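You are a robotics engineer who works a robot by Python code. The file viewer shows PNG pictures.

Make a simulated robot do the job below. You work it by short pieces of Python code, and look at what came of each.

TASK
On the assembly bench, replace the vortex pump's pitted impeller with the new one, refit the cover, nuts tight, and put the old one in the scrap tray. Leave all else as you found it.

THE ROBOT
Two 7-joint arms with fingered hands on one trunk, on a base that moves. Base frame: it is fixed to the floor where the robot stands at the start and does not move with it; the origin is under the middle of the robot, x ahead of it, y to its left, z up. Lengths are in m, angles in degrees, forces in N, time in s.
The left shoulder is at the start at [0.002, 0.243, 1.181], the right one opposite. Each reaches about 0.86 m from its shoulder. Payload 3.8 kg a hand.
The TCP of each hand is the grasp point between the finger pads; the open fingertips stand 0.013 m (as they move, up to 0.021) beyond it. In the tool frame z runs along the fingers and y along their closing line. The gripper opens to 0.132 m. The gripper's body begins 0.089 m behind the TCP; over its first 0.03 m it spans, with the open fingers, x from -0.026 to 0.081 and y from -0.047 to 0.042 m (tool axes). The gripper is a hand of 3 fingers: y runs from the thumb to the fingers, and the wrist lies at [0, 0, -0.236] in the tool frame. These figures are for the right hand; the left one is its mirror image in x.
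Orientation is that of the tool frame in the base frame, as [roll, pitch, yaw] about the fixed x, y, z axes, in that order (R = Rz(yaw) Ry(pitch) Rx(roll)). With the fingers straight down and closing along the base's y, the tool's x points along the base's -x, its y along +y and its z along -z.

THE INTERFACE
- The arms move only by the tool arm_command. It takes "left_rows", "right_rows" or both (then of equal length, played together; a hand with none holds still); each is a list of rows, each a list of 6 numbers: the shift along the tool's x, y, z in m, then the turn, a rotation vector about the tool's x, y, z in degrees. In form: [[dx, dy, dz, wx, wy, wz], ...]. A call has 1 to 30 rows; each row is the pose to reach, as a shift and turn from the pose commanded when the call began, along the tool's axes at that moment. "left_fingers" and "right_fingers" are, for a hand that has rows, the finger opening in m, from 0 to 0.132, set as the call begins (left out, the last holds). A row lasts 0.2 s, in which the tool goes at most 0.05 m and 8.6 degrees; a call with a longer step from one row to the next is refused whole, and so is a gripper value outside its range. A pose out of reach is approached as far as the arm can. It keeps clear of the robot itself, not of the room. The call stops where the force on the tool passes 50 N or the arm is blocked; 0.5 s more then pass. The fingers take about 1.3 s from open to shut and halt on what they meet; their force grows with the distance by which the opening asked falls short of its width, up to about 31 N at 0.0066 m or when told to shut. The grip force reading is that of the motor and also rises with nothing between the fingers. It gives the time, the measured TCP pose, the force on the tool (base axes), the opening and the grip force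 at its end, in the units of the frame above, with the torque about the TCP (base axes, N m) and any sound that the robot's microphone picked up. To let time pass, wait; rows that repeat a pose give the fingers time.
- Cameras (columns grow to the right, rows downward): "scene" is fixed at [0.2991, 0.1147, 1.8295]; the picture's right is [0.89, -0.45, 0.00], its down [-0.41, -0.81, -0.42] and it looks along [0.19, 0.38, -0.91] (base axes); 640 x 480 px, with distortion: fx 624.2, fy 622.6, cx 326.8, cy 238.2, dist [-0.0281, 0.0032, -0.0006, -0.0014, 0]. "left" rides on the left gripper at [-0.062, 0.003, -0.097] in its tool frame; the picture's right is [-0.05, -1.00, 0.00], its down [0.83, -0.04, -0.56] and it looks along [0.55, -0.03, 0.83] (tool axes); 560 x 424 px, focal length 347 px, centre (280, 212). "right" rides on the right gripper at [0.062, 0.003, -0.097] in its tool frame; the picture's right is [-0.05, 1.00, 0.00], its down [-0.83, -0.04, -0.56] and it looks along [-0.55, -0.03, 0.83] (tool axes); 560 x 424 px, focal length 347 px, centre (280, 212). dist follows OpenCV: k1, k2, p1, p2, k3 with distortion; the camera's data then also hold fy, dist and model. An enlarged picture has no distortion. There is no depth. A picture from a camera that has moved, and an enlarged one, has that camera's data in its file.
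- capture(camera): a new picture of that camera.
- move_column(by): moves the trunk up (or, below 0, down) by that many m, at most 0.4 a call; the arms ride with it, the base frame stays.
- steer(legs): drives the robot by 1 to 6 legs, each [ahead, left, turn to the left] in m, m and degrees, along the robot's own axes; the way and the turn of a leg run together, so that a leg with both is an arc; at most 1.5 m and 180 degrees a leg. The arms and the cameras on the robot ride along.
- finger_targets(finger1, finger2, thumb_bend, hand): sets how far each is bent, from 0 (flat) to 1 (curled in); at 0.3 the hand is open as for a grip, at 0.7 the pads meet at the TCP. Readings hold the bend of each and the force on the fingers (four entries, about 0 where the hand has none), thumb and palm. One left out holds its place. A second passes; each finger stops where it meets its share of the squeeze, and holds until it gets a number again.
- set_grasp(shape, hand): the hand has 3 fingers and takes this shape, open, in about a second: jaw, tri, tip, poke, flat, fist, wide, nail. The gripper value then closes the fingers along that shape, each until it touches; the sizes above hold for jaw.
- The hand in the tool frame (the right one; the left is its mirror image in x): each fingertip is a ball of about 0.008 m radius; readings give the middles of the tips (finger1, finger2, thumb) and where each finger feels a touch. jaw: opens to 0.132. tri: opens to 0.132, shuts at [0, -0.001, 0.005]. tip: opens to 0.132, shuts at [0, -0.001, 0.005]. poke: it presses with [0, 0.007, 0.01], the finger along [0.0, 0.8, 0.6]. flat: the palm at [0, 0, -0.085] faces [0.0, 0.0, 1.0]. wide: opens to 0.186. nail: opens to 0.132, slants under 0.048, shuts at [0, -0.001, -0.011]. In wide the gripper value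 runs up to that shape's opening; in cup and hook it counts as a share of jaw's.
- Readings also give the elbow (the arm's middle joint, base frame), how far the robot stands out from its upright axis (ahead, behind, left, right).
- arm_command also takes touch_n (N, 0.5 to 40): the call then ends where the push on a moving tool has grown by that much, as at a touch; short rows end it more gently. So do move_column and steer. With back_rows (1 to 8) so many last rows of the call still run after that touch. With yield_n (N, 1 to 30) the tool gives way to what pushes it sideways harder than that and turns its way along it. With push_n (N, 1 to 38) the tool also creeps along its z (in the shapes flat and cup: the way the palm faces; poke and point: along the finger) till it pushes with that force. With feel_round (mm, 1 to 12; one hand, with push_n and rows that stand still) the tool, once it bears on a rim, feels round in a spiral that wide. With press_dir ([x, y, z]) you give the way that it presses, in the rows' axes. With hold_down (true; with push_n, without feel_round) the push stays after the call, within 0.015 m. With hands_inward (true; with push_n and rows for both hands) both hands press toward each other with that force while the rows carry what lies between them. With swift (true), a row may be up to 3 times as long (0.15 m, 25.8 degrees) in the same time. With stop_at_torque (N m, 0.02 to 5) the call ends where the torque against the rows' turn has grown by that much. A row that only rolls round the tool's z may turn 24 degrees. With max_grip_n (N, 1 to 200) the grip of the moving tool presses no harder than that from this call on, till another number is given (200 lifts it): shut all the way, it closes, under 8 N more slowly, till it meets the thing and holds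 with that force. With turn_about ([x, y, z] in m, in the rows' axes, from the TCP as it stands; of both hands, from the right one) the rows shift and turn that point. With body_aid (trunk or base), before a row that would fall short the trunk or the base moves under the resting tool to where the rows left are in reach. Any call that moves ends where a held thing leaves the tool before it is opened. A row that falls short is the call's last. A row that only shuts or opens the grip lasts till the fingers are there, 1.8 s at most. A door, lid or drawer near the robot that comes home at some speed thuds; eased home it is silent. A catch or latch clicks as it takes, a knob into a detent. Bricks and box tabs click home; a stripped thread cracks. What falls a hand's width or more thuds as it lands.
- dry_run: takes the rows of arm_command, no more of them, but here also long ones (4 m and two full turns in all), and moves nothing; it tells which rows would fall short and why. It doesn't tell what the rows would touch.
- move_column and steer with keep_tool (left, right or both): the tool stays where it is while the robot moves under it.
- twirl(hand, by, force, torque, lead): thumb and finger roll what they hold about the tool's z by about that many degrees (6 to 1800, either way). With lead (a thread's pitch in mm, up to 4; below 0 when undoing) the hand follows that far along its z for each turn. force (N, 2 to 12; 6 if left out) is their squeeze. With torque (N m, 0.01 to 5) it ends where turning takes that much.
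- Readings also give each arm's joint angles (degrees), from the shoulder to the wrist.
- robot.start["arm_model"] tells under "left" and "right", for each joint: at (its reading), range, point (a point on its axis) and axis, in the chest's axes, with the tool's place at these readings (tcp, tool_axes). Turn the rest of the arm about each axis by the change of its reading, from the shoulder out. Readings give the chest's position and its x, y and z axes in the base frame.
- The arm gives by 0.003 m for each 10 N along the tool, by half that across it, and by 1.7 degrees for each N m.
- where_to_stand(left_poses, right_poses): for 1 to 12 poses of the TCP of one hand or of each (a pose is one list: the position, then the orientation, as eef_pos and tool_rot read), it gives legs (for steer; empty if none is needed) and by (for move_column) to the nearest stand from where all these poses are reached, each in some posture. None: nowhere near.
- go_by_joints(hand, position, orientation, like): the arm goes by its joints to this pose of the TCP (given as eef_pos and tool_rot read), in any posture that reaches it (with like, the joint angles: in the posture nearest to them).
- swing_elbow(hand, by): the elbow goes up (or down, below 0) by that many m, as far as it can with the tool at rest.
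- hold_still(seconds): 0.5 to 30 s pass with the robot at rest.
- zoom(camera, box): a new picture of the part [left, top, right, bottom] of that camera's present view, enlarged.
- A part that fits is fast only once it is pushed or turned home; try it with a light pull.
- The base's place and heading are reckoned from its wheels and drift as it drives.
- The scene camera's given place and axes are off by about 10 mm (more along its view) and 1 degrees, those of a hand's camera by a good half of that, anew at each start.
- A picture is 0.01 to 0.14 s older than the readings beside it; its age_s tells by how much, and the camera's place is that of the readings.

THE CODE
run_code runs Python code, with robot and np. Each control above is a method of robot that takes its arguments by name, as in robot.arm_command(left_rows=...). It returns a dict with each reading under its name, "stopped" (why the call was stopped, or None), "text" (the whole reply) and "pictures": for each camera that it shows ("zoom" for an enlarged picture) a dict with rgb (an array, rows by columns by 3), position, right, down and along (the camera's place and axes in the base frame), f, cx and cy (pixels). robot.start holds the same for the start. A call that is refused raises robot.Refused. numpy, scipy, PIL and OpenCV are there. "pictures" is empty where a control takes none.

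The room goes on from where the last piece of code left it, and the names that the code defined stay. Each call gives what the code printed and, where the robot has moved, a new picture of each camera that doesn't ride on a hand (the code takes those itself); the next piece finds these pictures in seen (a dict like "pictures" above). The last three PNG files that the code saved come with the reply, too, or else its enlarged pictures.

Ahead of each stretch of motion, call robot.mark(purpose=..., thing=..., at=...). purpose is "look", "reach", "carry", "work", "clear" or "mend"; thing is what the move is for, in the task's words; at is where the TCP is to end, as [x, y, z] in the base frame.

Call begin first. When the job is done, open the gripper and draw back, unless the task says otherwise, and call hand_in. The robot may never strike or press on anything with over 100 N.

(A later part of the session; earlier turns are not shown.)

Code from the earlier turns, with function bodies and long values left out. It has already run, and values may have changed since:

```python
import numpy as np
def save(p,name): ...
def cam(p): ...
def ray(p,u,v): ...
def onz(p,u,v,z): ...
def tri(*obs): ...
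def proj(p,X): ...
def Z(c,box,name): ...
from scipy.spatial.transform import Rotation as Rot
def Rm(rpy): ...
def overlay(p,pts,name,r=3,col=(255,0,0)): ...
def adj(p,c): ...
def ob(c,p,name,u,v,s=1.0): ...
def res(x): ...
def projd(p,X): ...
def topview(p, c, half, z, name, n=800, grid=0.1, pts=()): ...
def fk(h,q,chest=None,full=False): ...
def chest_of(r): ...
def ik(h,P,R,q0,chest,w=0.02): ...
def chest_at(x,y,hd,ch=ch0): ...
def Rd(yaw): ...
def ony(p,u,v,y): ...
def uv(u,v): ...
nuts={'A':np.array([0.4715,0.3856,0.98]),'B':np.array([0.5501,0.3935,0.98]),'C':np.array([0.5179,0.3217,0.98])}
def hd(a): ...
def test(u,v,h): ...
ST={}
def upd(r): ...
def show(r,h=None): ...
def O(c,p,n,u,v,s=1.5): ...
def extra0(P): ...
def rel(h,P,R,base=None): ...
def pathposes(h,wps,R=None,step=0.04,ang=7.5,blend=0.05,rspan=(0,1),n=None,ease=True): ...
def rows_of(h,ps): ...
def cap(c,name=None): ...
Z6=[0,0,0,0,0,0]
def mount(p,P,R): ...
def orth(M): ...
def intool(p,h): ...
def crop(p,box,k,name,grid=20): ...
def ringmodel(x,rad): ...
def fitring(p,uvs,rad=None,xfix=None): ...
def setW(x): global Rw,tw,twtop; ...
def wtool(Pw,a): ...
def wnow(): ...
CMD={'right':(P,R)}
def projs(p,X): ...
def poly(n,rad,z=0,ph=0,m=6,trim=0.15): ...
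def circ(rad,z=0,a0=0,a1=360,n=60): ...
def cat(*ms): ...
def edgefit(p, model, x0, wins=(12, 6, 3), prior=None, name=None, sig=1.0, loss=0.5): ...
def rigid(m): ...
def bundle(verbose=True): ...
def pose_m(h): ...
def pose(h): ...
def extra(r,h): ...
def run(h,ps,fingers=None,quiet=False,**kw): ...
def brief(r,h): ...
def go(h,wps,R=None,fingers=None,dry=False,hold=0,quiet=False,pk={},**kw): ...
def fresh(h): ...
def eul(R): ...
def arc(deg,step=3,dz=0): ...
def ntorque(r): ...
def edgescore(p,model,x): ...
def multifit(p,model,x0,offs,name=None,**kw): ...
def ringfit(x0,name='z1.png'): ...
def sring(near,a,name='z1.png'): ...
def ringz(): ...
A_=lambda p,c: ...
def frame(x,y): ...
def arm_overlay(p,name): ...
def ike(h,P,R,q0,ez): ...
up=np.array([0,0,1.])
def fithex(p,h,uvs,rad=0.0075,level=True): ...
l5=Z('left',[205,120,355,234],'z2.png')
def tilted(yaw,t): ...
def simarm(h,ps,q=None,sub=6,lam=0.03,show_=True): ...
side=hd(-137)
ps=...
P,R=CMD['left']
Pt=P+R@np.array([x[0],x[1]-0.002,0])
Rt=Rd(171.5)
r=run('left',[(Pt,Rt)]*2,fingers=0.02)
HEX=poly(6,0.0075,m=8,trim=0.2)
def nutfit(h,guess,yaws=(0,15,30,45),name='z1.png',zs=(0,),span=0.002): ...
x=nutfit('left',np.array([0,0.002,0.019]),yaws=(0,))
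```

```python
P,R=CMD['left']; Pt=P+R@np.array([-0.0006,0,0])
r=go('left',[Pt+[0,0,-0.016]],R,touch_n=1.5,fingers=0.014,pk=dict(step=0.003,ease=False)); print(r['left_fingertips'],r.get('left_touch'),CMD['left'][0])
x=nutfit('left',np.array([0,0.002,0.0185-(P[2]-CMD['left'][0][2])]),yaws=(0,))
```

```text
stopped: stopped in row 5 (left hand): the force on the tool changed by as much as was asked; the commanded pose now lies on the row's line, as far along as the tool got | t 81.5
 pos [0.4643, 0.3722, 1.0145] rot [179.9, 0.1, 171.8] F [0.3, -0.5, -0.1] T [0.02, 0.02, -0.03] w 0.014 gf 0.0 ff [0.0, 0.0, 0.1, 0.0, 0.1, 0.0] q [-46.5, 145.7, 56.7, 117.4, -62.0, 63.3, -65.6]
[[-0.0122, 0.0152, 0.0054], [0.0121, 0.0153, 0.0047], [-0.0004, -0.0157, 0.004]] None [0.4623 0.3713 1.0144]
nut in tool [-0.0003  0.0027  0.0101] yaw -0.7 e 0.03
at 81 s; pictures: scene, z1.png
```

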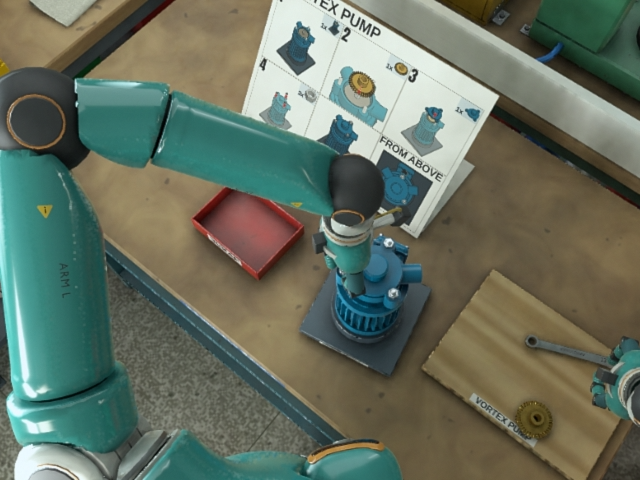

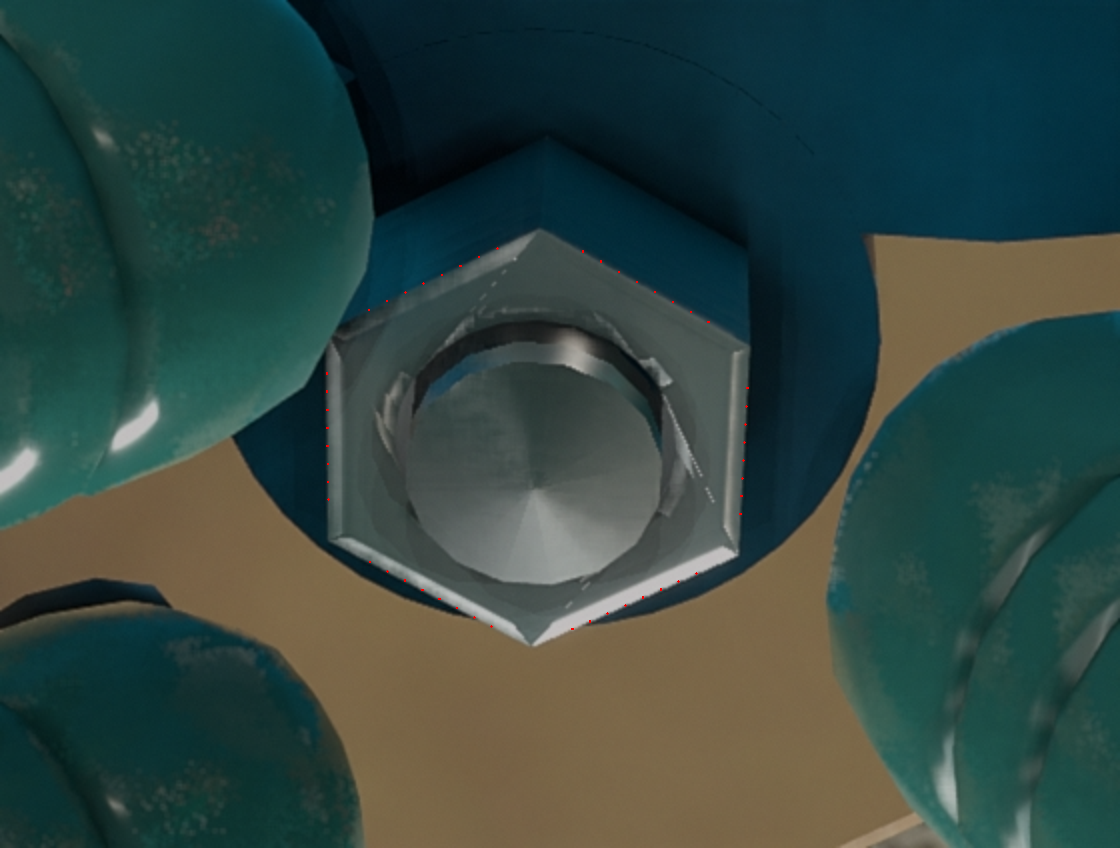

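```python
P,R=CMD['left']
r=run('left',[(P,R)]*6,push_n=2); print(r['left_fingertips'],r.get('left_touch'))
x=nutfit('left',np.array([0,0.0027,0.0101-(1.0145-r['left_eef_pos'][2])]),yaws=(0,))
```

```text
stopped: None | t 83.0
 pos [0.4642, 0.3728, 1.0123] rot [179.8, 0.1, 171.7] F [-1.0, -0.3, -0.2] T [-0.02, -0.01, 0.03] w 0.014 gf 0.1 ff [0.0, 0.0, 0.1, 0.0, 0.1, 0.0] q [-46.8, 145.8, 56.4, 117.6, -62.3, 62.8, -65.5]
  > left_mean force [0.04, 0.39, -0.07]
[[-0.0122, 0.0152, 0.0054], [0.0121, 0.0153, 0.0047], [-0.0004, -0.0157, 0.004]] None
nut in tool [-0.0007  0.0025  0.0069] yaw -0.8 e 0.1
at 83 s; pictures: scene, z1.png
```

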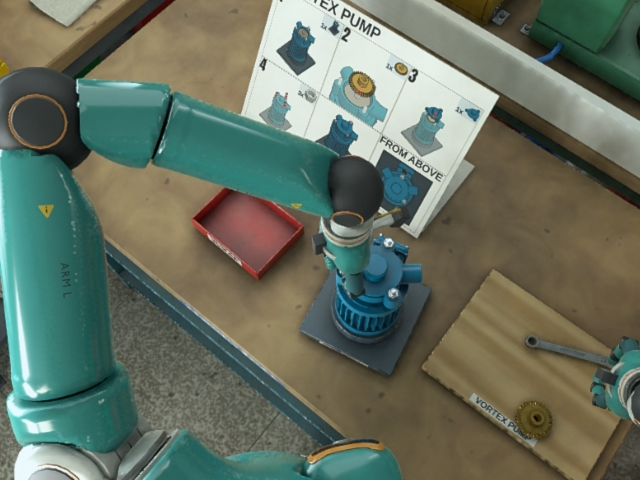

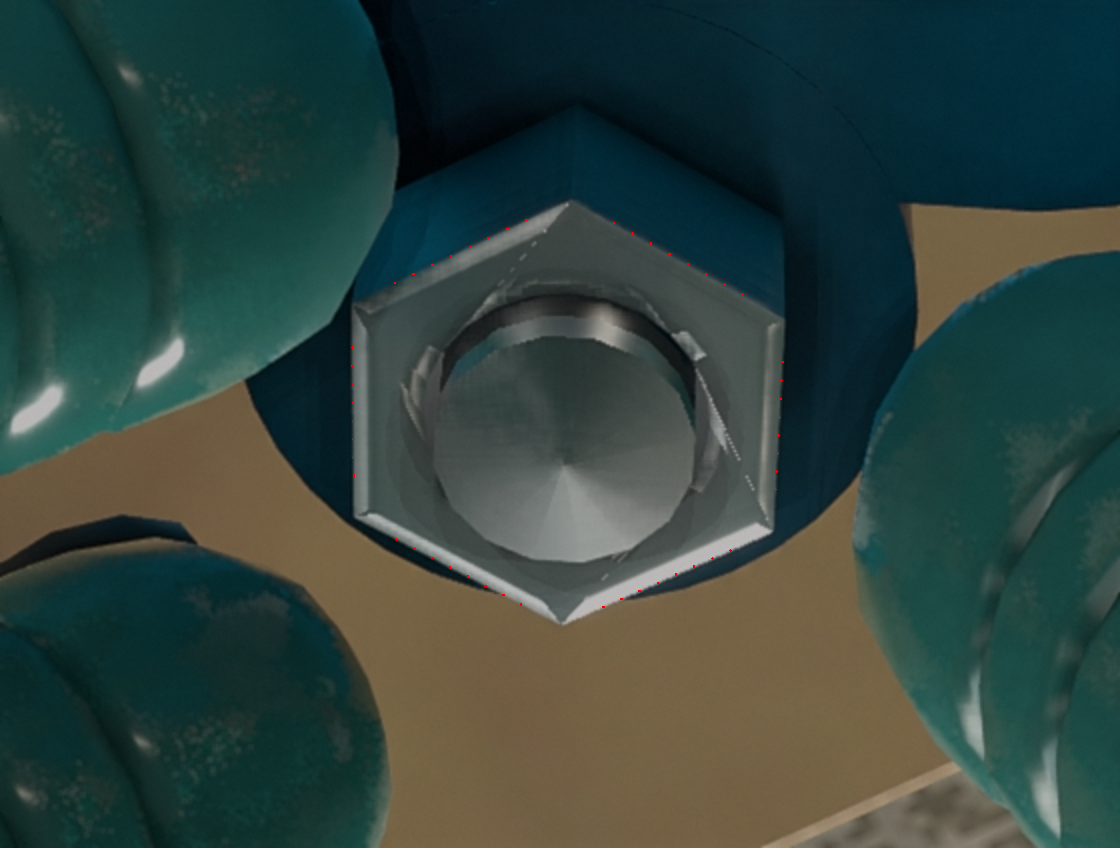

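```python
CMD['left']=None
r=upd(robot.arm_command(left_rows=[Z6]*6,push_n=2.5)); brief(r,'left'); print(r['left_fingertips'],r.get('left_touch'))
x=nutfit('left',np.array([0,0.0027,0.0069-(1.0123-r['left_eef_pos'][2])]),yaws=(0,))
```

```text
stopped: None | t 84.4
 pos [0.4637, 0.3734, 1.0079] rot [179.7, 0.2, 171.8] F [-0.4, 0.6, 2.5] T [0.01, -0.04, 0.03] w 0.014 gf 0.1 ff [2.1, 0.0, 0.0, 0.0, 0.1, 0.0] q [-47.0, 145.9, 56.1, 117.6, -62.6, 62.3, -65.4]
  > left_mean force [0.0, 0.4, 1.12]
[[-0.0122, 0.0152, 0.0054], [0.0121, 0.0153, 0.0047], [-0.0004, -0.0157, 0.004]] [[-0.0126, 0.0109, 0.0084], None, None]
nut in tool [-0.0008  0.0021  0.0042] yaw -0.9 e 0.02
at 84 s; pictures: scene, z1.png
```

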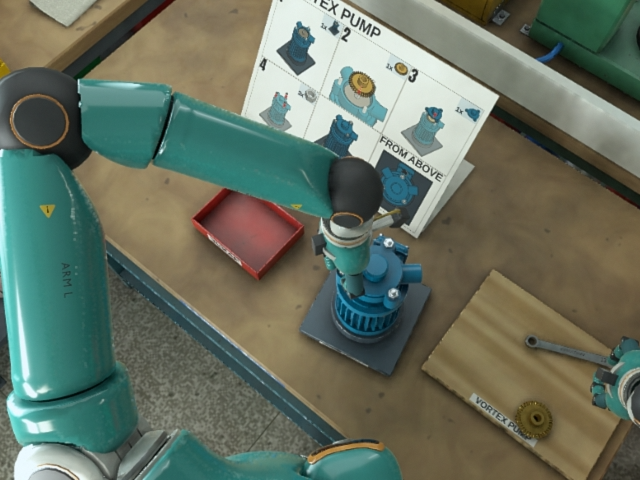

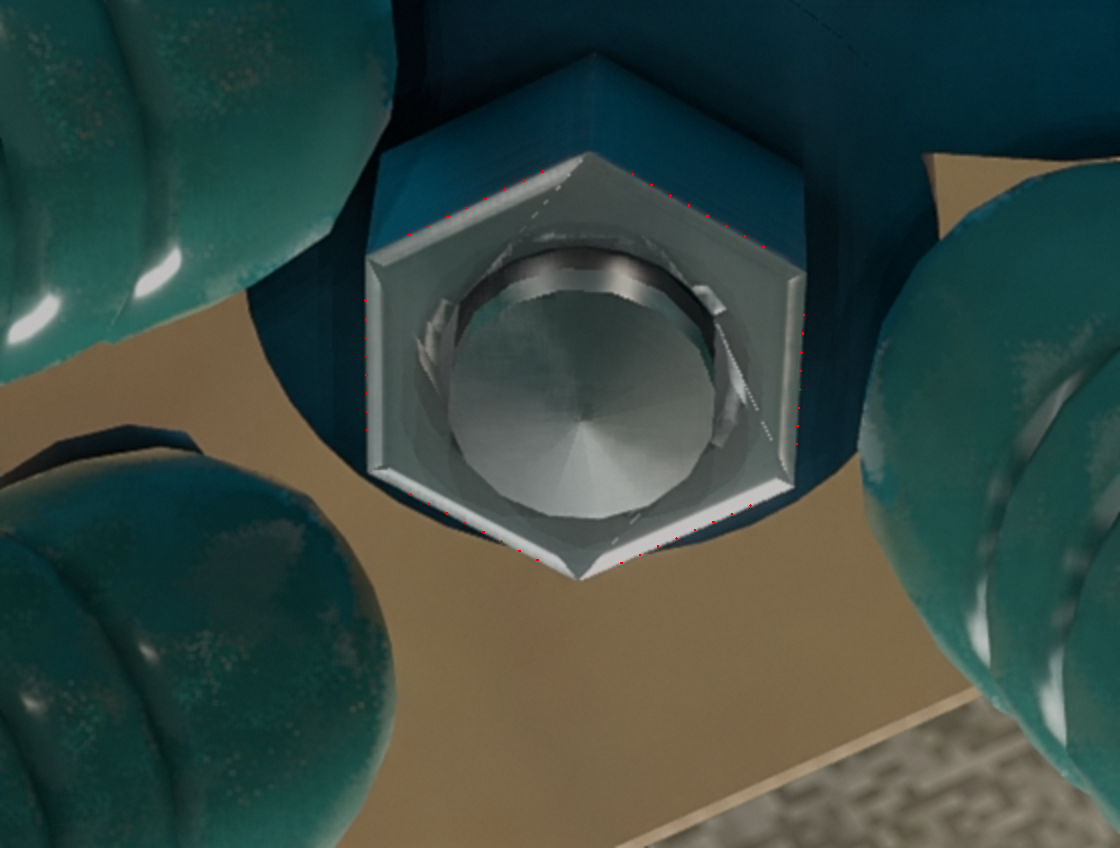

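```python
CMD['left']=None; P,R=pose('left')
r=run('left',[(P+[0,0,0.0012],R)]*4,fingers=0.0,max_grip_n=4); print(r['left_fingertips'],r.get('left_touch'),r['left_bend'])
l7=Z('left',[215,150,345,250],'z2.png')
```

```text
stopped: None | t 85.6
 pos [0.4633, 0.3723, 1.0083] rot [179.8, 0.1, 171.8] F [-1.7, -0.4, 2.2] T [-0.05, 0.01, 0.03] w 0.0087 gf 4.1 ff [1.4, 1.5, 0.1, 0.0, 2.8, 0.0] q [-46.9, 145.8, 56.2, 117.6, -62.4, 62.5, -65.4]
  > left_mean force [-0.43, -0.07, 1.8]
[[-0.0122, 0.0152, 0.0054], [0.0121, 0.0077, 0.0045], [0.0, -0.0121, 0.0036]] [[-0.0113, 0.0109, 0.0109], [0.0074, 0.0059, 0.0108], [0.0005, -0.0074, 0.0089]] [0.66, 0.7, 0.67]
at 86 s; pictures: scene, z2.png
```

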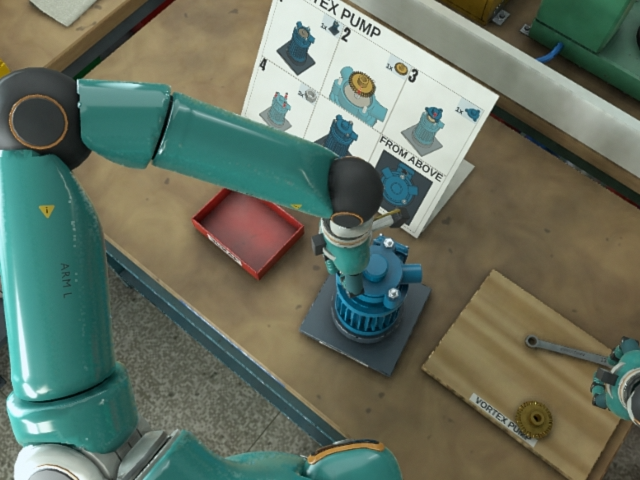

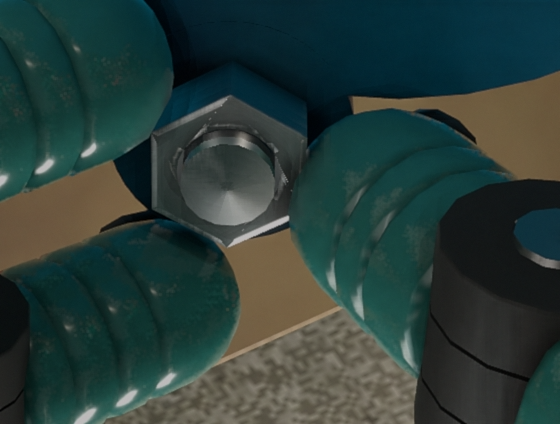

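```python
P,R=CMD['left']
r=run('left',[(P+[0,0,0.002],R)]*4,fingers=0.0,max_grip_n=4); print(r['left_fingertips'],r.get('left_touch'),r['left_bend'])
l7=Z('left',[215,150,345,250],'z2.png')
```

```text
stopped: None | t 86.9
 pos [0.4625, 0.3738, 1.0114] rot [179.7, 0.1, 171.8] F [-1.6, -1.0, 0.6] T [0.02, 0.04, 0.03] w 0.0063 gf 4.4 ff [1.4, 1.1, 0.0, 0.1, 3.6, 0.0] q [-46.7, 145.7, 56.2, 117.5, -62.3, 62.7, -65.6]
  > left_mean force [-0.94, -1.53, 0.15]
[[-0.0124, 0.013, 0.0054], [0.0121, 0.0077, 0.0045], [0.0, -0.0121, 0.0036]] [[-0.0131, 0.0114, 0.012], [0.0068, 0.0062, 0.0141], [0.0003, -0.0052, 0.0047]] [0.67, 0.7, 0.68]
at 87 s; pictures: scene, z2.png
```

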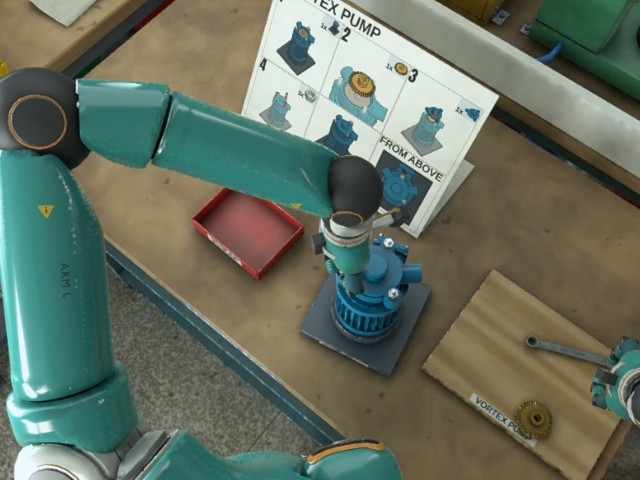

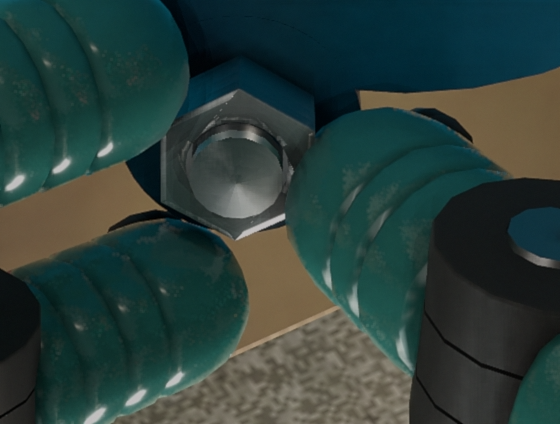

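```python
P,R=CMD['left']
r=run('left',[(P+[0,0,0.0028],R)]*4,fingers=0.0,max_grip_n=4); print(r['left_fingertips'],r.get('left_touch'),r['left_bend'])
l7=Z('left',[215,150,345,250],'z2.png')
```

```text
stopped: None | t 88.0
 pos [0.4631, 0.3729, 1.0139] rot [179.8, 0.2, 171.8] F [-1.1, -2.7, 1.2] T [-0.04, -0.01, -0.05] w 0.0061 gf 3.4 ff [0.2, 0.1, 0.0, 0.0, 3.0, 0.1] q [-46.4, 145.6, 56.4, 117.3, -61.9, 63.1, -65.9]
  > left_mean force [-1.17, -2.49, 0.08]
[[-0.0124, 0.0115, 0.004], [0.0122, 0.0065, 0.0031], [0.0003, -0.0117, 0.0042]] [None, None, [0.0003, -0.0055, 0.0074]] [0.68, 0.71, 0.68]
at 88 s; pictures: scene, z2.png
```

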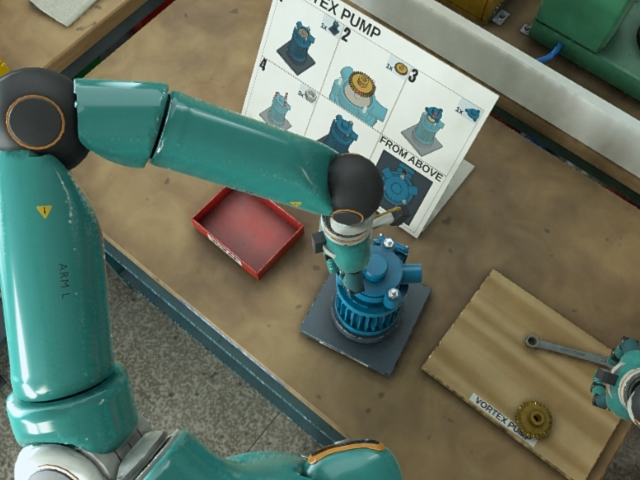

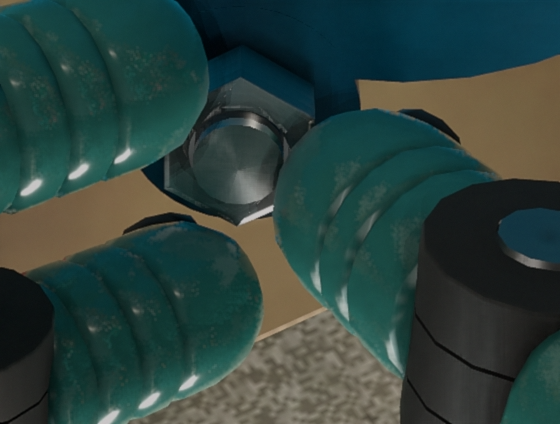

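```python
r=upd(robot.hold_still(seconds=0.6)); brief(r,'left'); print(r['left_fingertips'],r.get('left_touch'),r['left_bend'])
l7=Z('left',[215,150,345,250],'z2.png')
```

```text
stopped: None | t 88.6
 pos [0.4632, 0.3729, 1.014] rot [179.8, 0.2, 171.8] F [-1.5, -2.6, 1.4] T [-0.02, 0.01, -0.02] w 0.006 gf 4.2 ff [0.1, 0.0, 0.1, 0.1, 2.9, 0.0] q [-46.4, 145.5, 56.4, 117.3, -61.9, 63.1, -65.9]
  > left_mean force [-0.54, -2.38, 0.99]
[[-0.0119, 0.0107, 0.0042], [0.0122, 0.0065, 0.0031], [0.0003, -0.0117, 0.0042]] [None, None, [0.0002, -0.0048, 0.0077]] [0.68, 0.71, 0.68]
at 89 s; pictures: scene, z2.png
```

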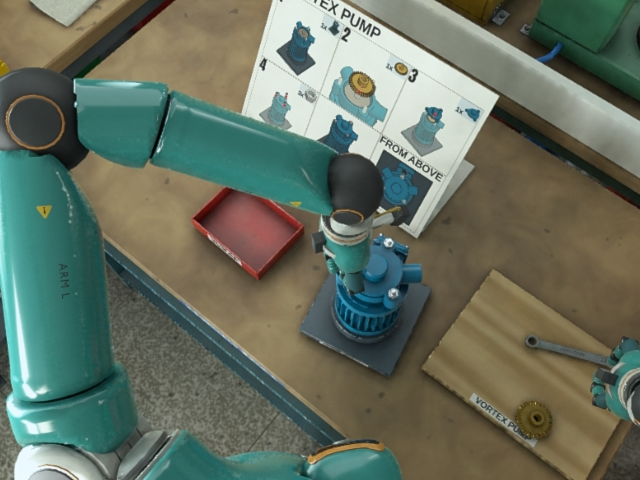

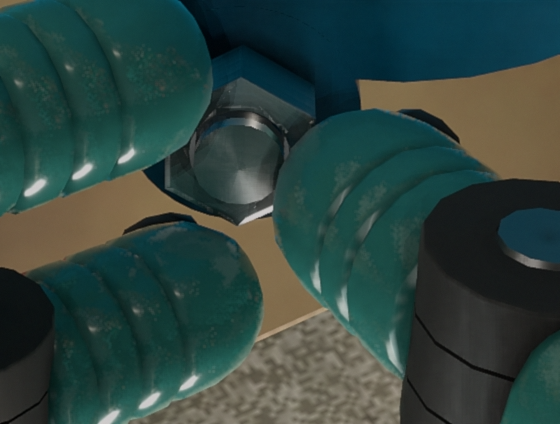

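```python
P,R=CMD['left']
r=run('left',[(P+R@np.array([-0.0003,-0.0022,0.0003]),R)]*5,fingers=0.0,max_grip_n=6); print(r['left_fingertips'],r.get('left_touch'),r['left_bend'])
l7=Z('left',[215,150,345,250],'z2.png')
```

```text
stopped: None | t 90.1
 pos [0.4632, 0.3705, 1.0149] rot [179.7, 0.2, 171.7] F [2.8, -0.5, 3.4] T [0.0, -0.04, -0.01] w 0.0029 gf 5.5 ff [2.9, 0.0, 0.0, 0.0, 2.7, 0.0] q [-46.1, 145.8, 56.5, 117.7, -61.9, 63.1, -65.4]
  > left_mean force [1.57, -0.58, 2.18]
[[-0.0119, 0.0107, 0.0042], [0.0114, 0.0036, 0.003], [0.0005, -0.0067, 0.0022]] [[-0.0072, 0.0081, 0.0099], None, [0.0011, -0.0017, 0.0078]] [0.69, 0.72, 0.71]
at 90 s; pictures: scene, z2.png
```

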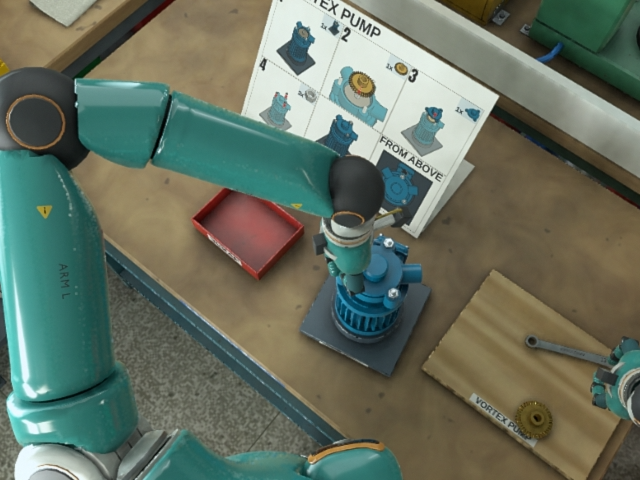

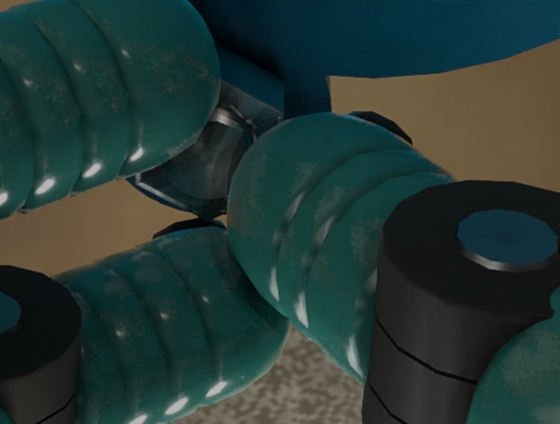

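```python
NX=np.array([-0.006,0.0,0.0])     # the nut's axis in the left tool frame for the two-tip pinch
P,R=CMD['left']
# nut axis in the commanded frame, from the last measure (nut at y=+0.0037, x=-0.0003 now)
axA=P+R@np.array([-0.0004,0.0040,0]); zA=P[2]-0.0008
def npose(axis,psi,z): 
    R=Rd(psi); Pn=np.array([axis[0],axis[1],z])-R@NX; return Pn,R
robot.mark(purpose='reach',thing='nut',at=list(map(float,npose(axA,141.5,zA)[0])))
P1,R1=npose(axA,141.5,zA)
ps=[(P+[0,0,0.001],R)]+pathposes('left',[P1+[0,0,0.001]],R1,ang=8)+[(P1,R1)]
r=run('left',ps,fingers=0.015); print(r['left_fingertips'],r.get('left_touch'))
x=nutfit('left',np.array([-0.006,0.0,0.0095]),yaws=(30,))
```

```text
stopped: None | t 92.1
 pos [0.4595, 0.3785, 1.0128] rot [-180.0, 0.4, 141.3] F [0.3, 0.8, 2.4] T [0.0, -0.05, 0.04] w 0.0158 gf 0.0 ff [2.4, 0.1, 0.0, 0.0, 0.0, 0.1] q [-48.7, 143.6, 58.6, 117.5, -63.3, 64.5, -96.4]
[[-0.0123, 0.0153, 0.0045], [0.0122, 0.0146, 0.0053], [0.0007, -0.017, 0.0036]] [[-0.0137, 0.0133, 0.0139], None, None]
nut in tool [-0.0035  0.0009  0.0133] yaw 27.7 e 0.35
at 92 s; pictures: scene, z1.png
```

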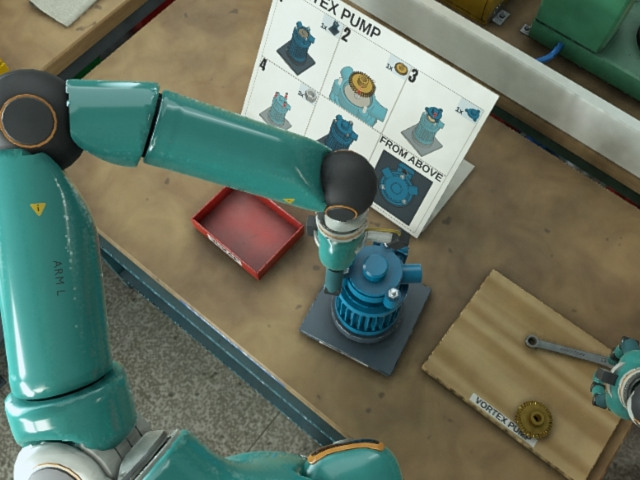

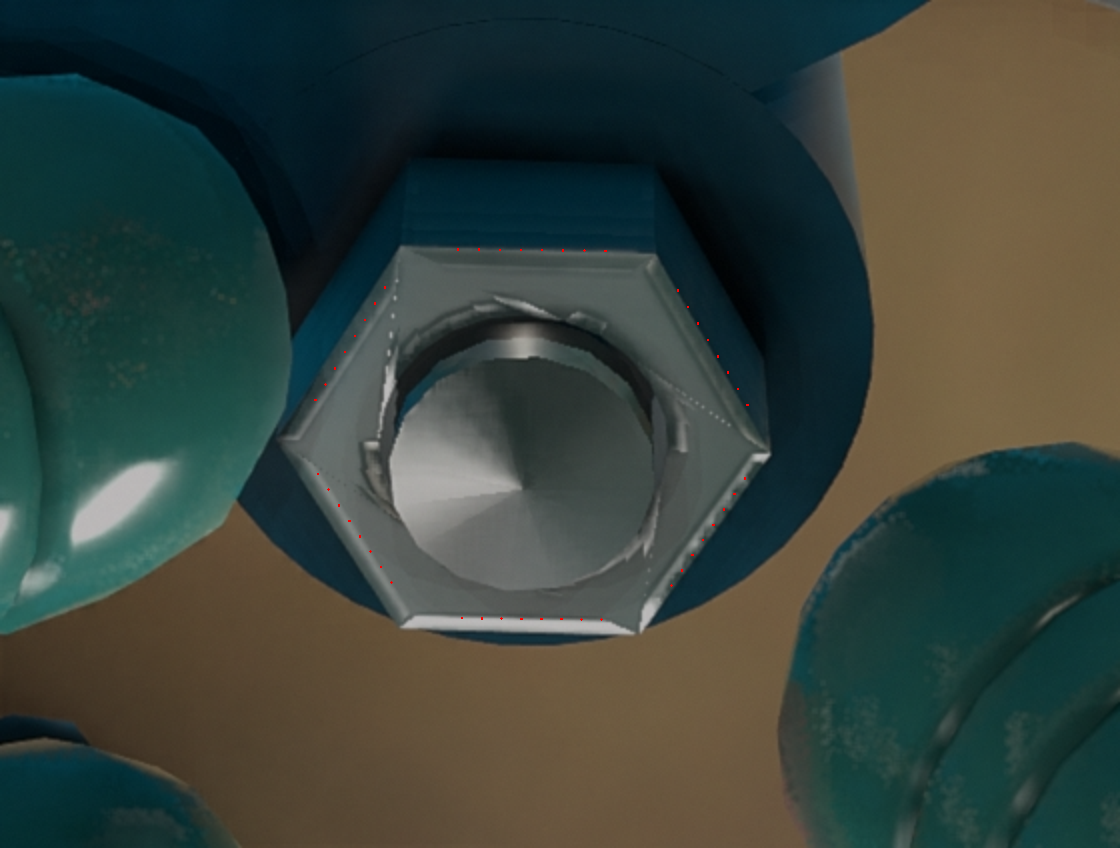

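```python
robot.mark(purpose='work',thing='nut',at=list(map(float,P1)))
zA+=0.0010; axA=axA+R1@np.array([0.0002,0.0009,0])
r=run('left',[npose(axA,141.5,zA)]*4,fingers=0.0,max_grip_n=5); print(r['left_fingertips'],r.get('left_touch'))
l7=Z('left',[215,130,345,230],'z2.png')
```

```text
stopped: None | t 93.4
 pos [0.4602, 0.3789, 1.0126] rot [-179.8, 0.3, 141.4] F [-1.8, -0.2, 0.5] T [-0.03, -0.02, 0.0] w 0.0048 gf 4.3 ff [1.0, 0.0, 0.0, 0.0, 2.8, 0.0] q [-48.6, 143.6, 58.6, 117.6, -63.2, 64.5, -96.4]
  > left_mean force [0.19, -0.02, 0.88]
[[-0.0113, 0.0136, 0.0048], [0.0118, 0.006, 0.004], [-0.0001, -0.0098, 0.0042]] [[-0.0084, 0.0084, 0.0063], None, [-0.0029, -0.0042, 0.0072]]
at 93 s; pictures: scene, z2.png
```

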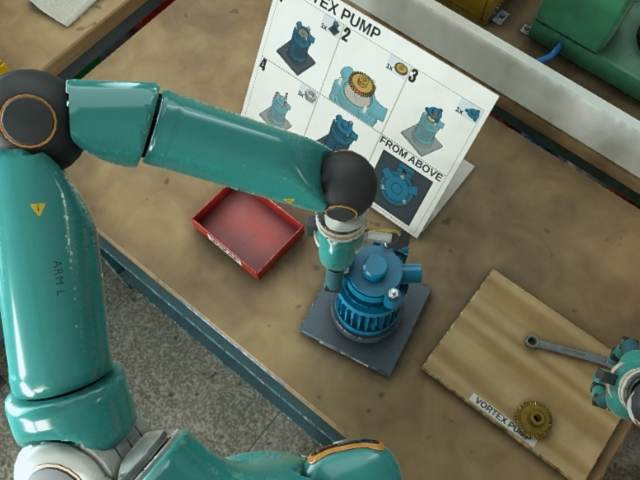

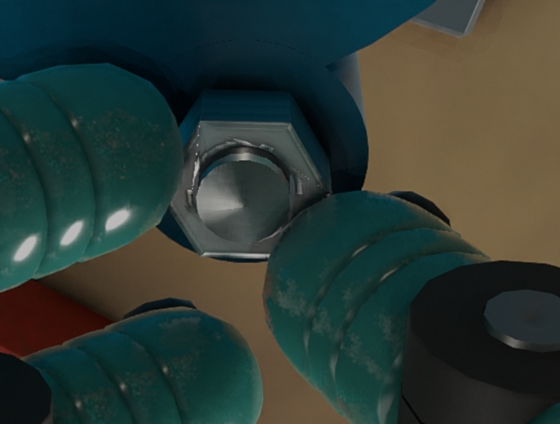

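```python
NX=np.array([-0.0057,0.0012,0.0])
def spin(deg,rise=0,pre=0,post=0,fingers=None,step=20,quiet=False,**kw):
    # deg>0: anticlockwise seen from above; about the nut's axis
    n=int(np.ceil(abs(deg)/step)); rows=[Z6]*pre+[[0,0,-rise*k/n,0,0,-deg*k/n] for k in range(1,n+1)]; rows+=[rows[-1]]*post
    a=dict(left_rows=rows,turn_about=list(map(float,NX)))
    if fingers is not None: a['left_fingers']=fingers
    r=upd(robot.arm_command(**a,**kw)); P,R=CMD['left']; c=P+R@NX
    if r['stopped'] is not None:
        Rm_=pose_m('left')[1]; dd=np.degrees(Rot.from_matrix(Rm_@R.T).as_rotvec()[2]); rise*=dd/deg; deg=dd
    R2=R@Rot.from_euler('z',-deg,degrees=True).as_matrix(); CMD['left']=(c-R2@NX+R@np.array([0,0,-rise]),R2)
    if not quiet: brief(r,'left'); print(r['left_fingertips'],r.get('left_touch'))
    return r
try: r=spin(60,rise=0.0002)
except robot.Refused as ex:
    print(ex); r=spin(60,rise=0.0002,step=8.58)
l7=Z('left',[215,130,345,230],'z2.png')
```

```text
row 1 steps farther than a row can; nothing moved
stopped: stopped in row 7 (left hand): the held thing left the tool; the commanded pose is now the measured one | t 95.1
 pos [0.4601, 0.3735, 1.0168] rot [-179.8, 0.4, -175.5] F [-0.4, -0.8, 2.8] T [-0.01, -0.01, 0.0] w 0.0034 gf 3.0 ff [0.1, 0.0, 0.0, 0.0, 2.9, 0.1] q [-45.5, 145.6, 54.9, 117.7, -61.0, 62.4, -53.9]
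[[-0.0117, 0.0119, 0.0036], [0.0118, 0.006, 0.004], [-0.0001, -0.0059, 0.0031]] [None, None, [-0.0011, -0.0046, 0.01]]
at 95 s; pictures: scene, z2.png
```

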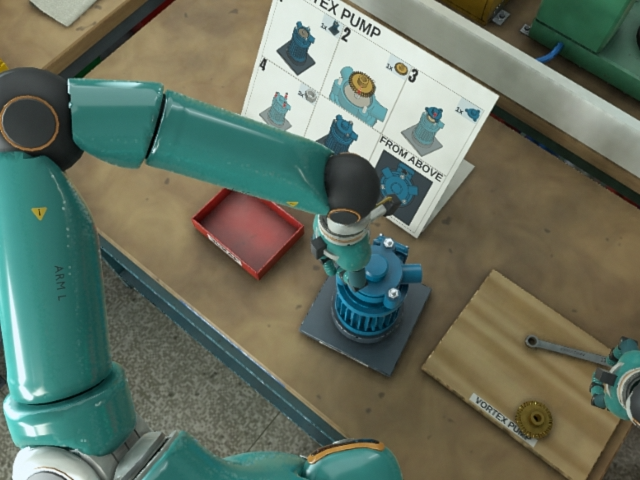

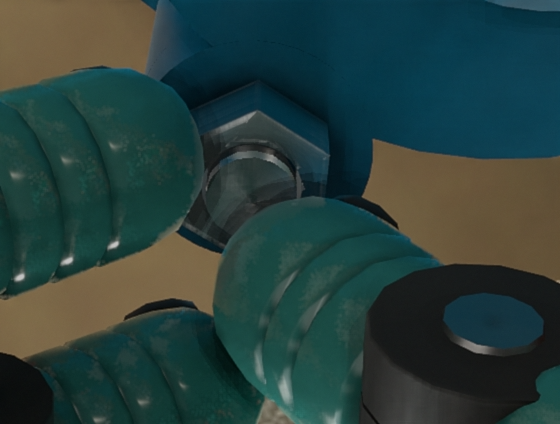

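```python
STUD=circ(0.00395,n=40)
def look_nut(zs,rise=0.0,name='z1.png',guess=None,yaw0=None,h='left'):
    # zs: stud top's z in the tool frame (camera's reckoning); returns x,y of the axis, nut's yaw and nut top below stud top
    g=np.array([NX[0],NX[1],zs]) if guess is None else np.r_[guess,zs]
    q0_=intool(cap(h),h); u,v=proj(q0_,g)
    p=robot.zoom(camera=h,box=[u-47,v-39,u+47,v+32])['pictures']['zoom']; q=intool(p,h)
    def model(x):
        R=Rot.from_euler('z',x[3]).as_matrix(); c=np.array([x[0],x[1],zs])
        return np.vstack([c+STUD[0],c+[0,0,x[2]]+HEX[0]@R.T]),np.vstack([STUD[1],HEX[1]@R.T])
    yaws=(0,12,24,36,48) if yaw0 is None else (yaw0-8,yaw0+8)
    offs=[np.array([a,b,0,np.radians(y)]) for a in(-.002,0,.002) for b in(-.002,0,.002) for y in yaws]
    x,e=multifit(q,model,[g[0],g[1],0.003-rise,0],offs,wins=(14,7,3),prior=lambda x:np.array([(x[2]-0.003+rise)*1000]),name=name)
    yw=np.degrees(x[3])%60; print('axis',x[:2],'stud above nut %.1f mm'%(x[2]*1000),'yaw %.1f'%yw,'e %.2f'%e); return x[:2],x[2],yw
CMD['left']=None; P,R=pose('left')
axA=P+R@np.array([-0.0057,0.0012,0])
P1,R1=npose(axA,155.5,1.0155)
robot.mark(purpose='mend',thing='nut',at=list(map(float,P1)))
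r=run('left',[(P,R)]+pathposes('left',[P1],R1,ang=8.4,ease=False),fingers=0.015); print(r['left_fingertips'],r.get('left_touch'))
STUDZ=1.0066   # stud top, by the left camera's reckoning
o=look_nut(r['left_eef_pos'][2]-STUDZ)
```

```text
stopped: None | t 97.4
 pos [0.4602, 0.3764, 1.022] rot [179.4, 0.4, 155.1] F [-0.3, -1.3, 0.1] T [0.01, 0.02, -0.01] w 0.0144 gf 0.0 ff [0.0, 0.1, 0.1, 0.0, 0.0, 0.0] q [-47.0, 144.2, 57.6, 117.7, -62.4, 64.6, -82.6]
[[-0.0119, 0.015, 0.0044], [0.0119, 0.0154, 0.0055], [0.0001, -0.0168, 0.0045]] None
axis [-0.0055  0.0012] stud above nut 1.9 mm yaw 32.2 e 0.22
at 97 s; pictures: scene, z1.png
```

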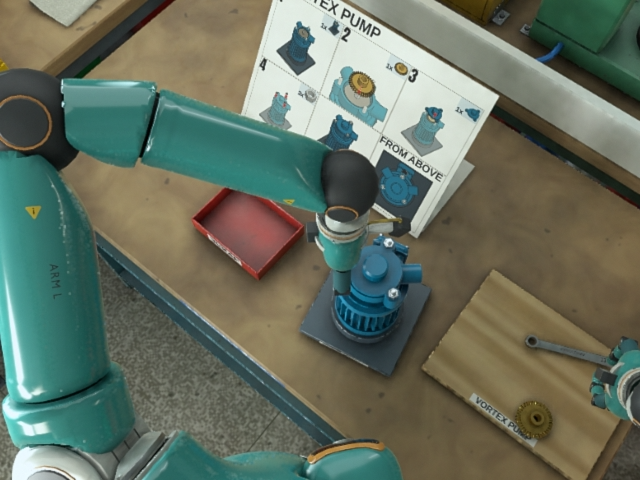

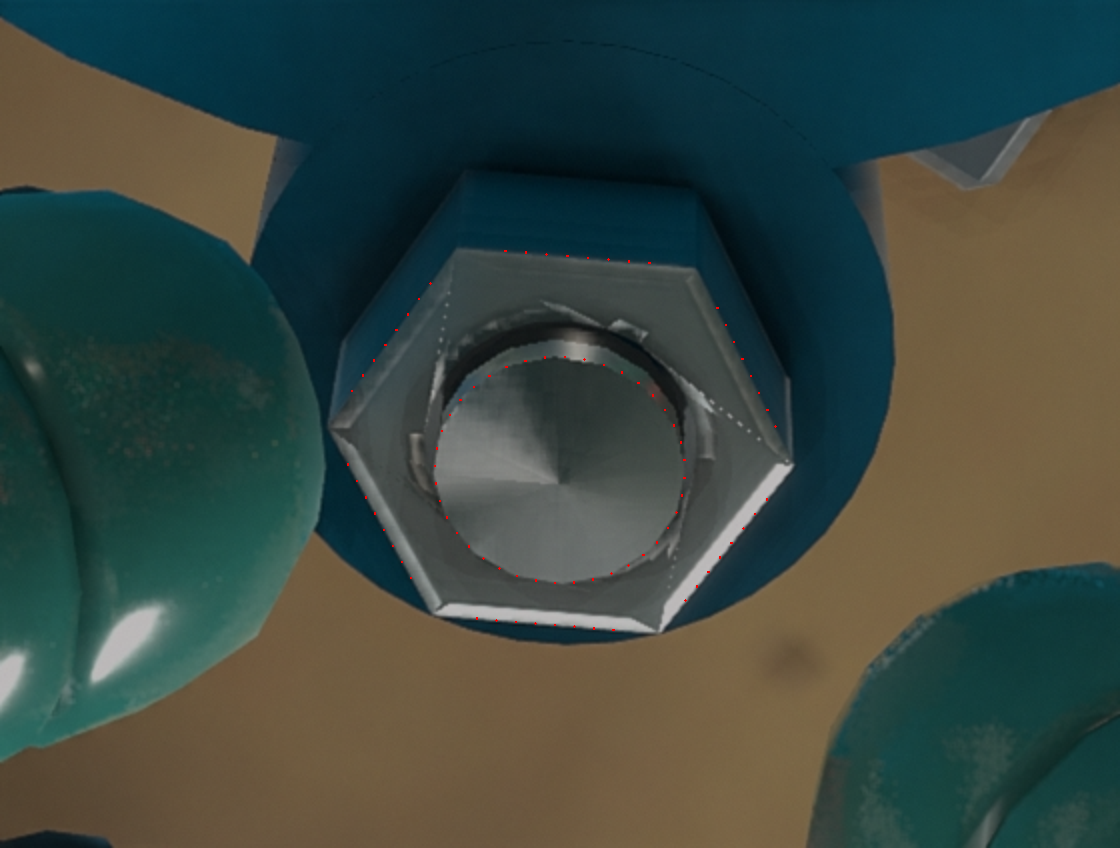

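```python
robot.mark(purpose='work',thing='nut',at=list(map(float,P1)))
P,R=CMD['left']
r=run('left',[(P+[0,0,-d],R) for d in(0.004,0.0075,0.0085)]); print(r['left_fingertips'],r.get('left_touch'))
r=run('left',[CMD['left']]*4,fingers=0.0,max_grip_n=6); print(r['left_fingertips'],r.get('left_touch'))
l7=Z('left',[215,130,345,230],'z1.png')
r=spin(17,step=8.58,push_n=2)
l7=Z('left',[215,130,345,230],'z2.png')
```

```text
stopped: None | t 98.8
 pos [0.4609, 0.3769, 1.0121] rot [179.1, 0.6, 155.2] F [-1.3, 4.0, 9.3] T [0.09, -0.14, 0.04] w 0.0152 gf 0.1 ff [9.5, 0.1, 0.1, 0.0, 0.0, 0.0] q [-49.2, 144.5, 58.4, 118.0, -64.5, 63.5, -81.3]
[[-0.0123, 0.0145, 0.0051], [0.0119, 0.0154, 0.0055], [0.0001, -0.0168, 0.0045]] [[-0.015, 0.0123, 0.0136], None, None]
stopped: None | t 100.3
 pos [0.461, 0.3756, 1.0112] rot [178.9, 0.7, 155.2] F [-0.9, 0.7, 9.9] T [0.09, -0.17, 0.02] w 0.0053 gf 5.8 ff [12.3, 0.1, 0.1, 0.0, 5.5, 0.0] q [-49.0, 144.4, 58.4, 118.3, -64.7, 63.4, -81.0]
  > left_mean force [-1.23, 2.87, 11.73]
[[-0.011, 0.0132, 0.0044], [0.012, 0.0039, 0.0045], [-0.0002, -0.0111, 0.0038]] [[-0.0135, 0.0109, 0.0132], None, [-0.0048, -0.006, 0.006]]
stopped: None | t 101.2
 pos [0.4601, 0.3745, 1.0113] rot [179.4, 0.8, 172.1] F [-0.4, -0.6, 1.2] T [-0.01, -0.02, -0.03] w 0.0037 gf 4.6 ff [3.7, 0.0, 0.0, 0.1, 3.7, 0.0] q [-46.6, 145.3, 55.7, 118.6, -63.2, 62.0, -64.7]
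[[-0.0119, 0.0128, 0.0045], [0.012, 0.0039, 0.0045], [-0.0002, -0.0111, 0.0038]] [[-0.008, 0.0103, 0.0073], None, [-0.0041, -0.0045, 0.0059]]
at 101 s; pictures: scene, z1.png, z2.png
```

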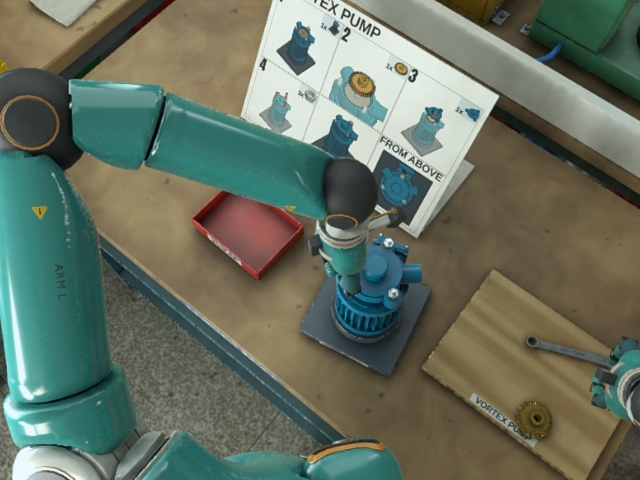

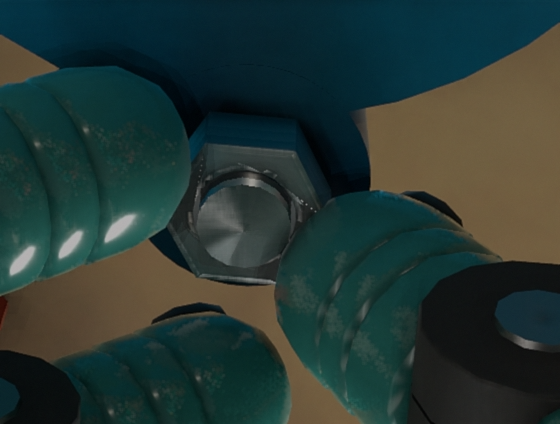

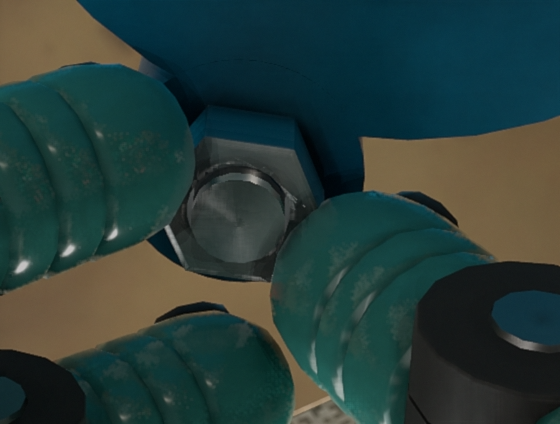

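```python
r=spin(28,step=8.58,push_n=2); print(r['chest position'],r['left_elbow'])
l7=Z('left',[215,130,345,230],'z2.png')
```

```text
stopped: None | t 102.5
 pos [0.4598, 0.3715, 1.0124] rot [179.7, 0.6, -160.1] F [-2.9, -0.5, 3.0] T [-0.02, 0.01, -0.09] w 0.0045 gf 6.4 ff [5.8, 0.0, 0.0, 0.0, 8.4, 0.0] q [-42.9, 147.6, 51.1, 118.6, -60.3, 59.5, -38.1]
[[-0.0119, 0.0128, 0.0045], [0.0118, 0.0036, 0.0029], [-0.0002, -0.0111, 0.0038]] [[-0.0096, 0.009, 0.0078], None, [-0.0051, -0.0102, 0.01]]
[0.2057, 0.0251, 1.1846] [0.2213, 0.486, 1.3854]
at 102 s; pictures: scene, z2.png
```

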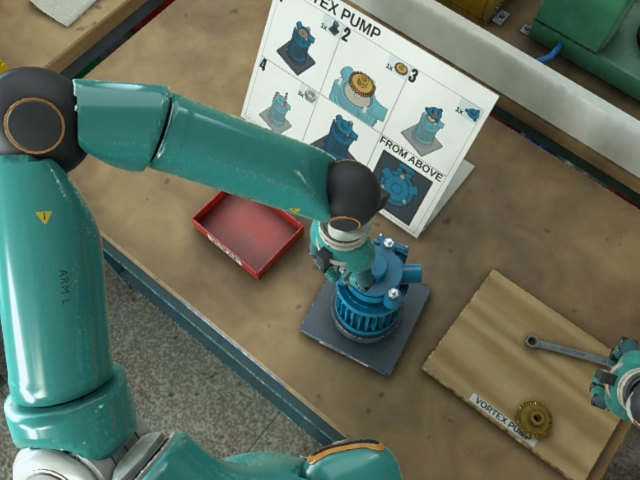

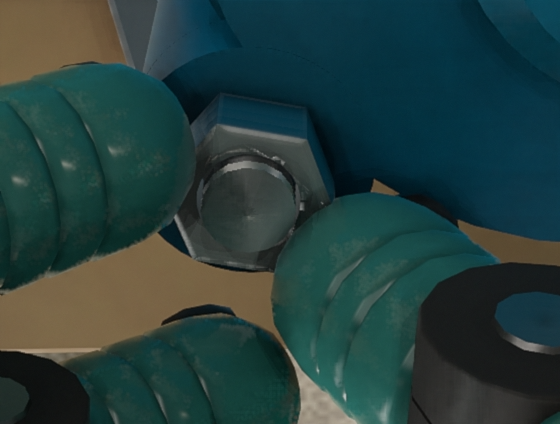

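```python
qn=ST['left_joint angles']
for nm,ax_,psis in(('A',nuts['A'],(133,195)),('B',nuts['B'],(193,255)),('C',nuts['C'],(253,315))):
  for ez in(1.38,1.33,1.28,1.23):
    print(nm,ez,*[ '%s %s %s |'%ike('left',*npose(ax_,p_,1.013),[-20,120,50,115,-60,70,-80+p_-155],ez)[:3] for p_ in psis])
```

```text
A 1.38 [ -44.  147.   52.  117.  -60.   61. -107.] 0.0 [0.217 0.49  1.38 ] | [-44. 147.  53. 118. -60.  61. -44.] 0.0 [0.219 0.489 1.38 ] |
A 1.33 [ -63.  141.   75.  116.  -70.   72. -101.] 0.0 [0.213 0.523 1.33 ] | [-63. 142.  76. 117. -70.  72. -38.] 0.0 [0.216 0.522 1.33 ] |
A 1.28 [ -66.  141.   78.  116.  -71.   74. -101.] 0.0 [0.213 0.526 1.323] | [-66. 142.  79. 117. -71.  74. -38.] 0.0 [0.215 0.525 1.323] |
A 1.23 [ -66.  141.   78.  116.  -71.   74. -101.] 0.1 [0.213 0.526 1.323] | [-66. 142.  79. 117. -71.  74. -38.] 0.1 [0.215 0.525 1.323] |
B 1.38 [-66. 147.  77. 105. -69.  72. -47.] 25.3 [0.244 0.513 1.323] | [-66. 147.  77. 105. -69.  71.  15.] 30.0 [0.244 0.513 1.323] |
B 1.33 [-66. 147.  77. 105. -69.  72. -47.] 25.3 [0.244 0.513 1.323] | [-66. 147.  77. 105. -69.  71.  15.] 30.0 [0.244 0.513 1.323] |
B 1.28 [-66. 147.  77. 105. -69.  72. -47.] 25.3 [0.244 0.513 1.323] | [-66. 147.  77. 105. -69.  71.  15.] 30.0 [0.244 0.513 1.323] |
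B 1.23 [-66. 147.  77. 105. -69.  72. -47.] 25.3 [0.244 0.513 1.323] | [-66. 147.  77. 105. -69.  71.  15.] 30.0 [0.244 0.513 1.323] |
C 1.38 [-66. 147.  82. 116. -71.  70.  26.] 36.5 [0.244 0.512 1.325] | [-66. 147.  82. 116. -71.  70.  87.] 38.7 [0.244 0.512 1.325] |
C 1.33 [-66. 147.  82. 116. -71.  70.  26.] 36.5 [0.244 0.512 1.325] | [-66. 147.  82. 116. -71.  70.  87.] 38.7 [0.244 0.512 1.325] |
C 1.28 [-66. 147.  82. 116. -71.  70.  26.] 36.5 [0.244 0.512 1.325] | [-66. 147.  82. 116. -71.  70.  87.] 38.7 [0.244 0.512 1.325] |
C 1.23 [-66. 147.  82. 116. -71.  70.  26.] 36.5 [0.244 0.512 1.325] | [-66. 147.  82. 116. -71.  70.  87.] 38.7 [0.244 0.512 1.325] |
at 102 s; pictures: none, as the robot has not moved
```

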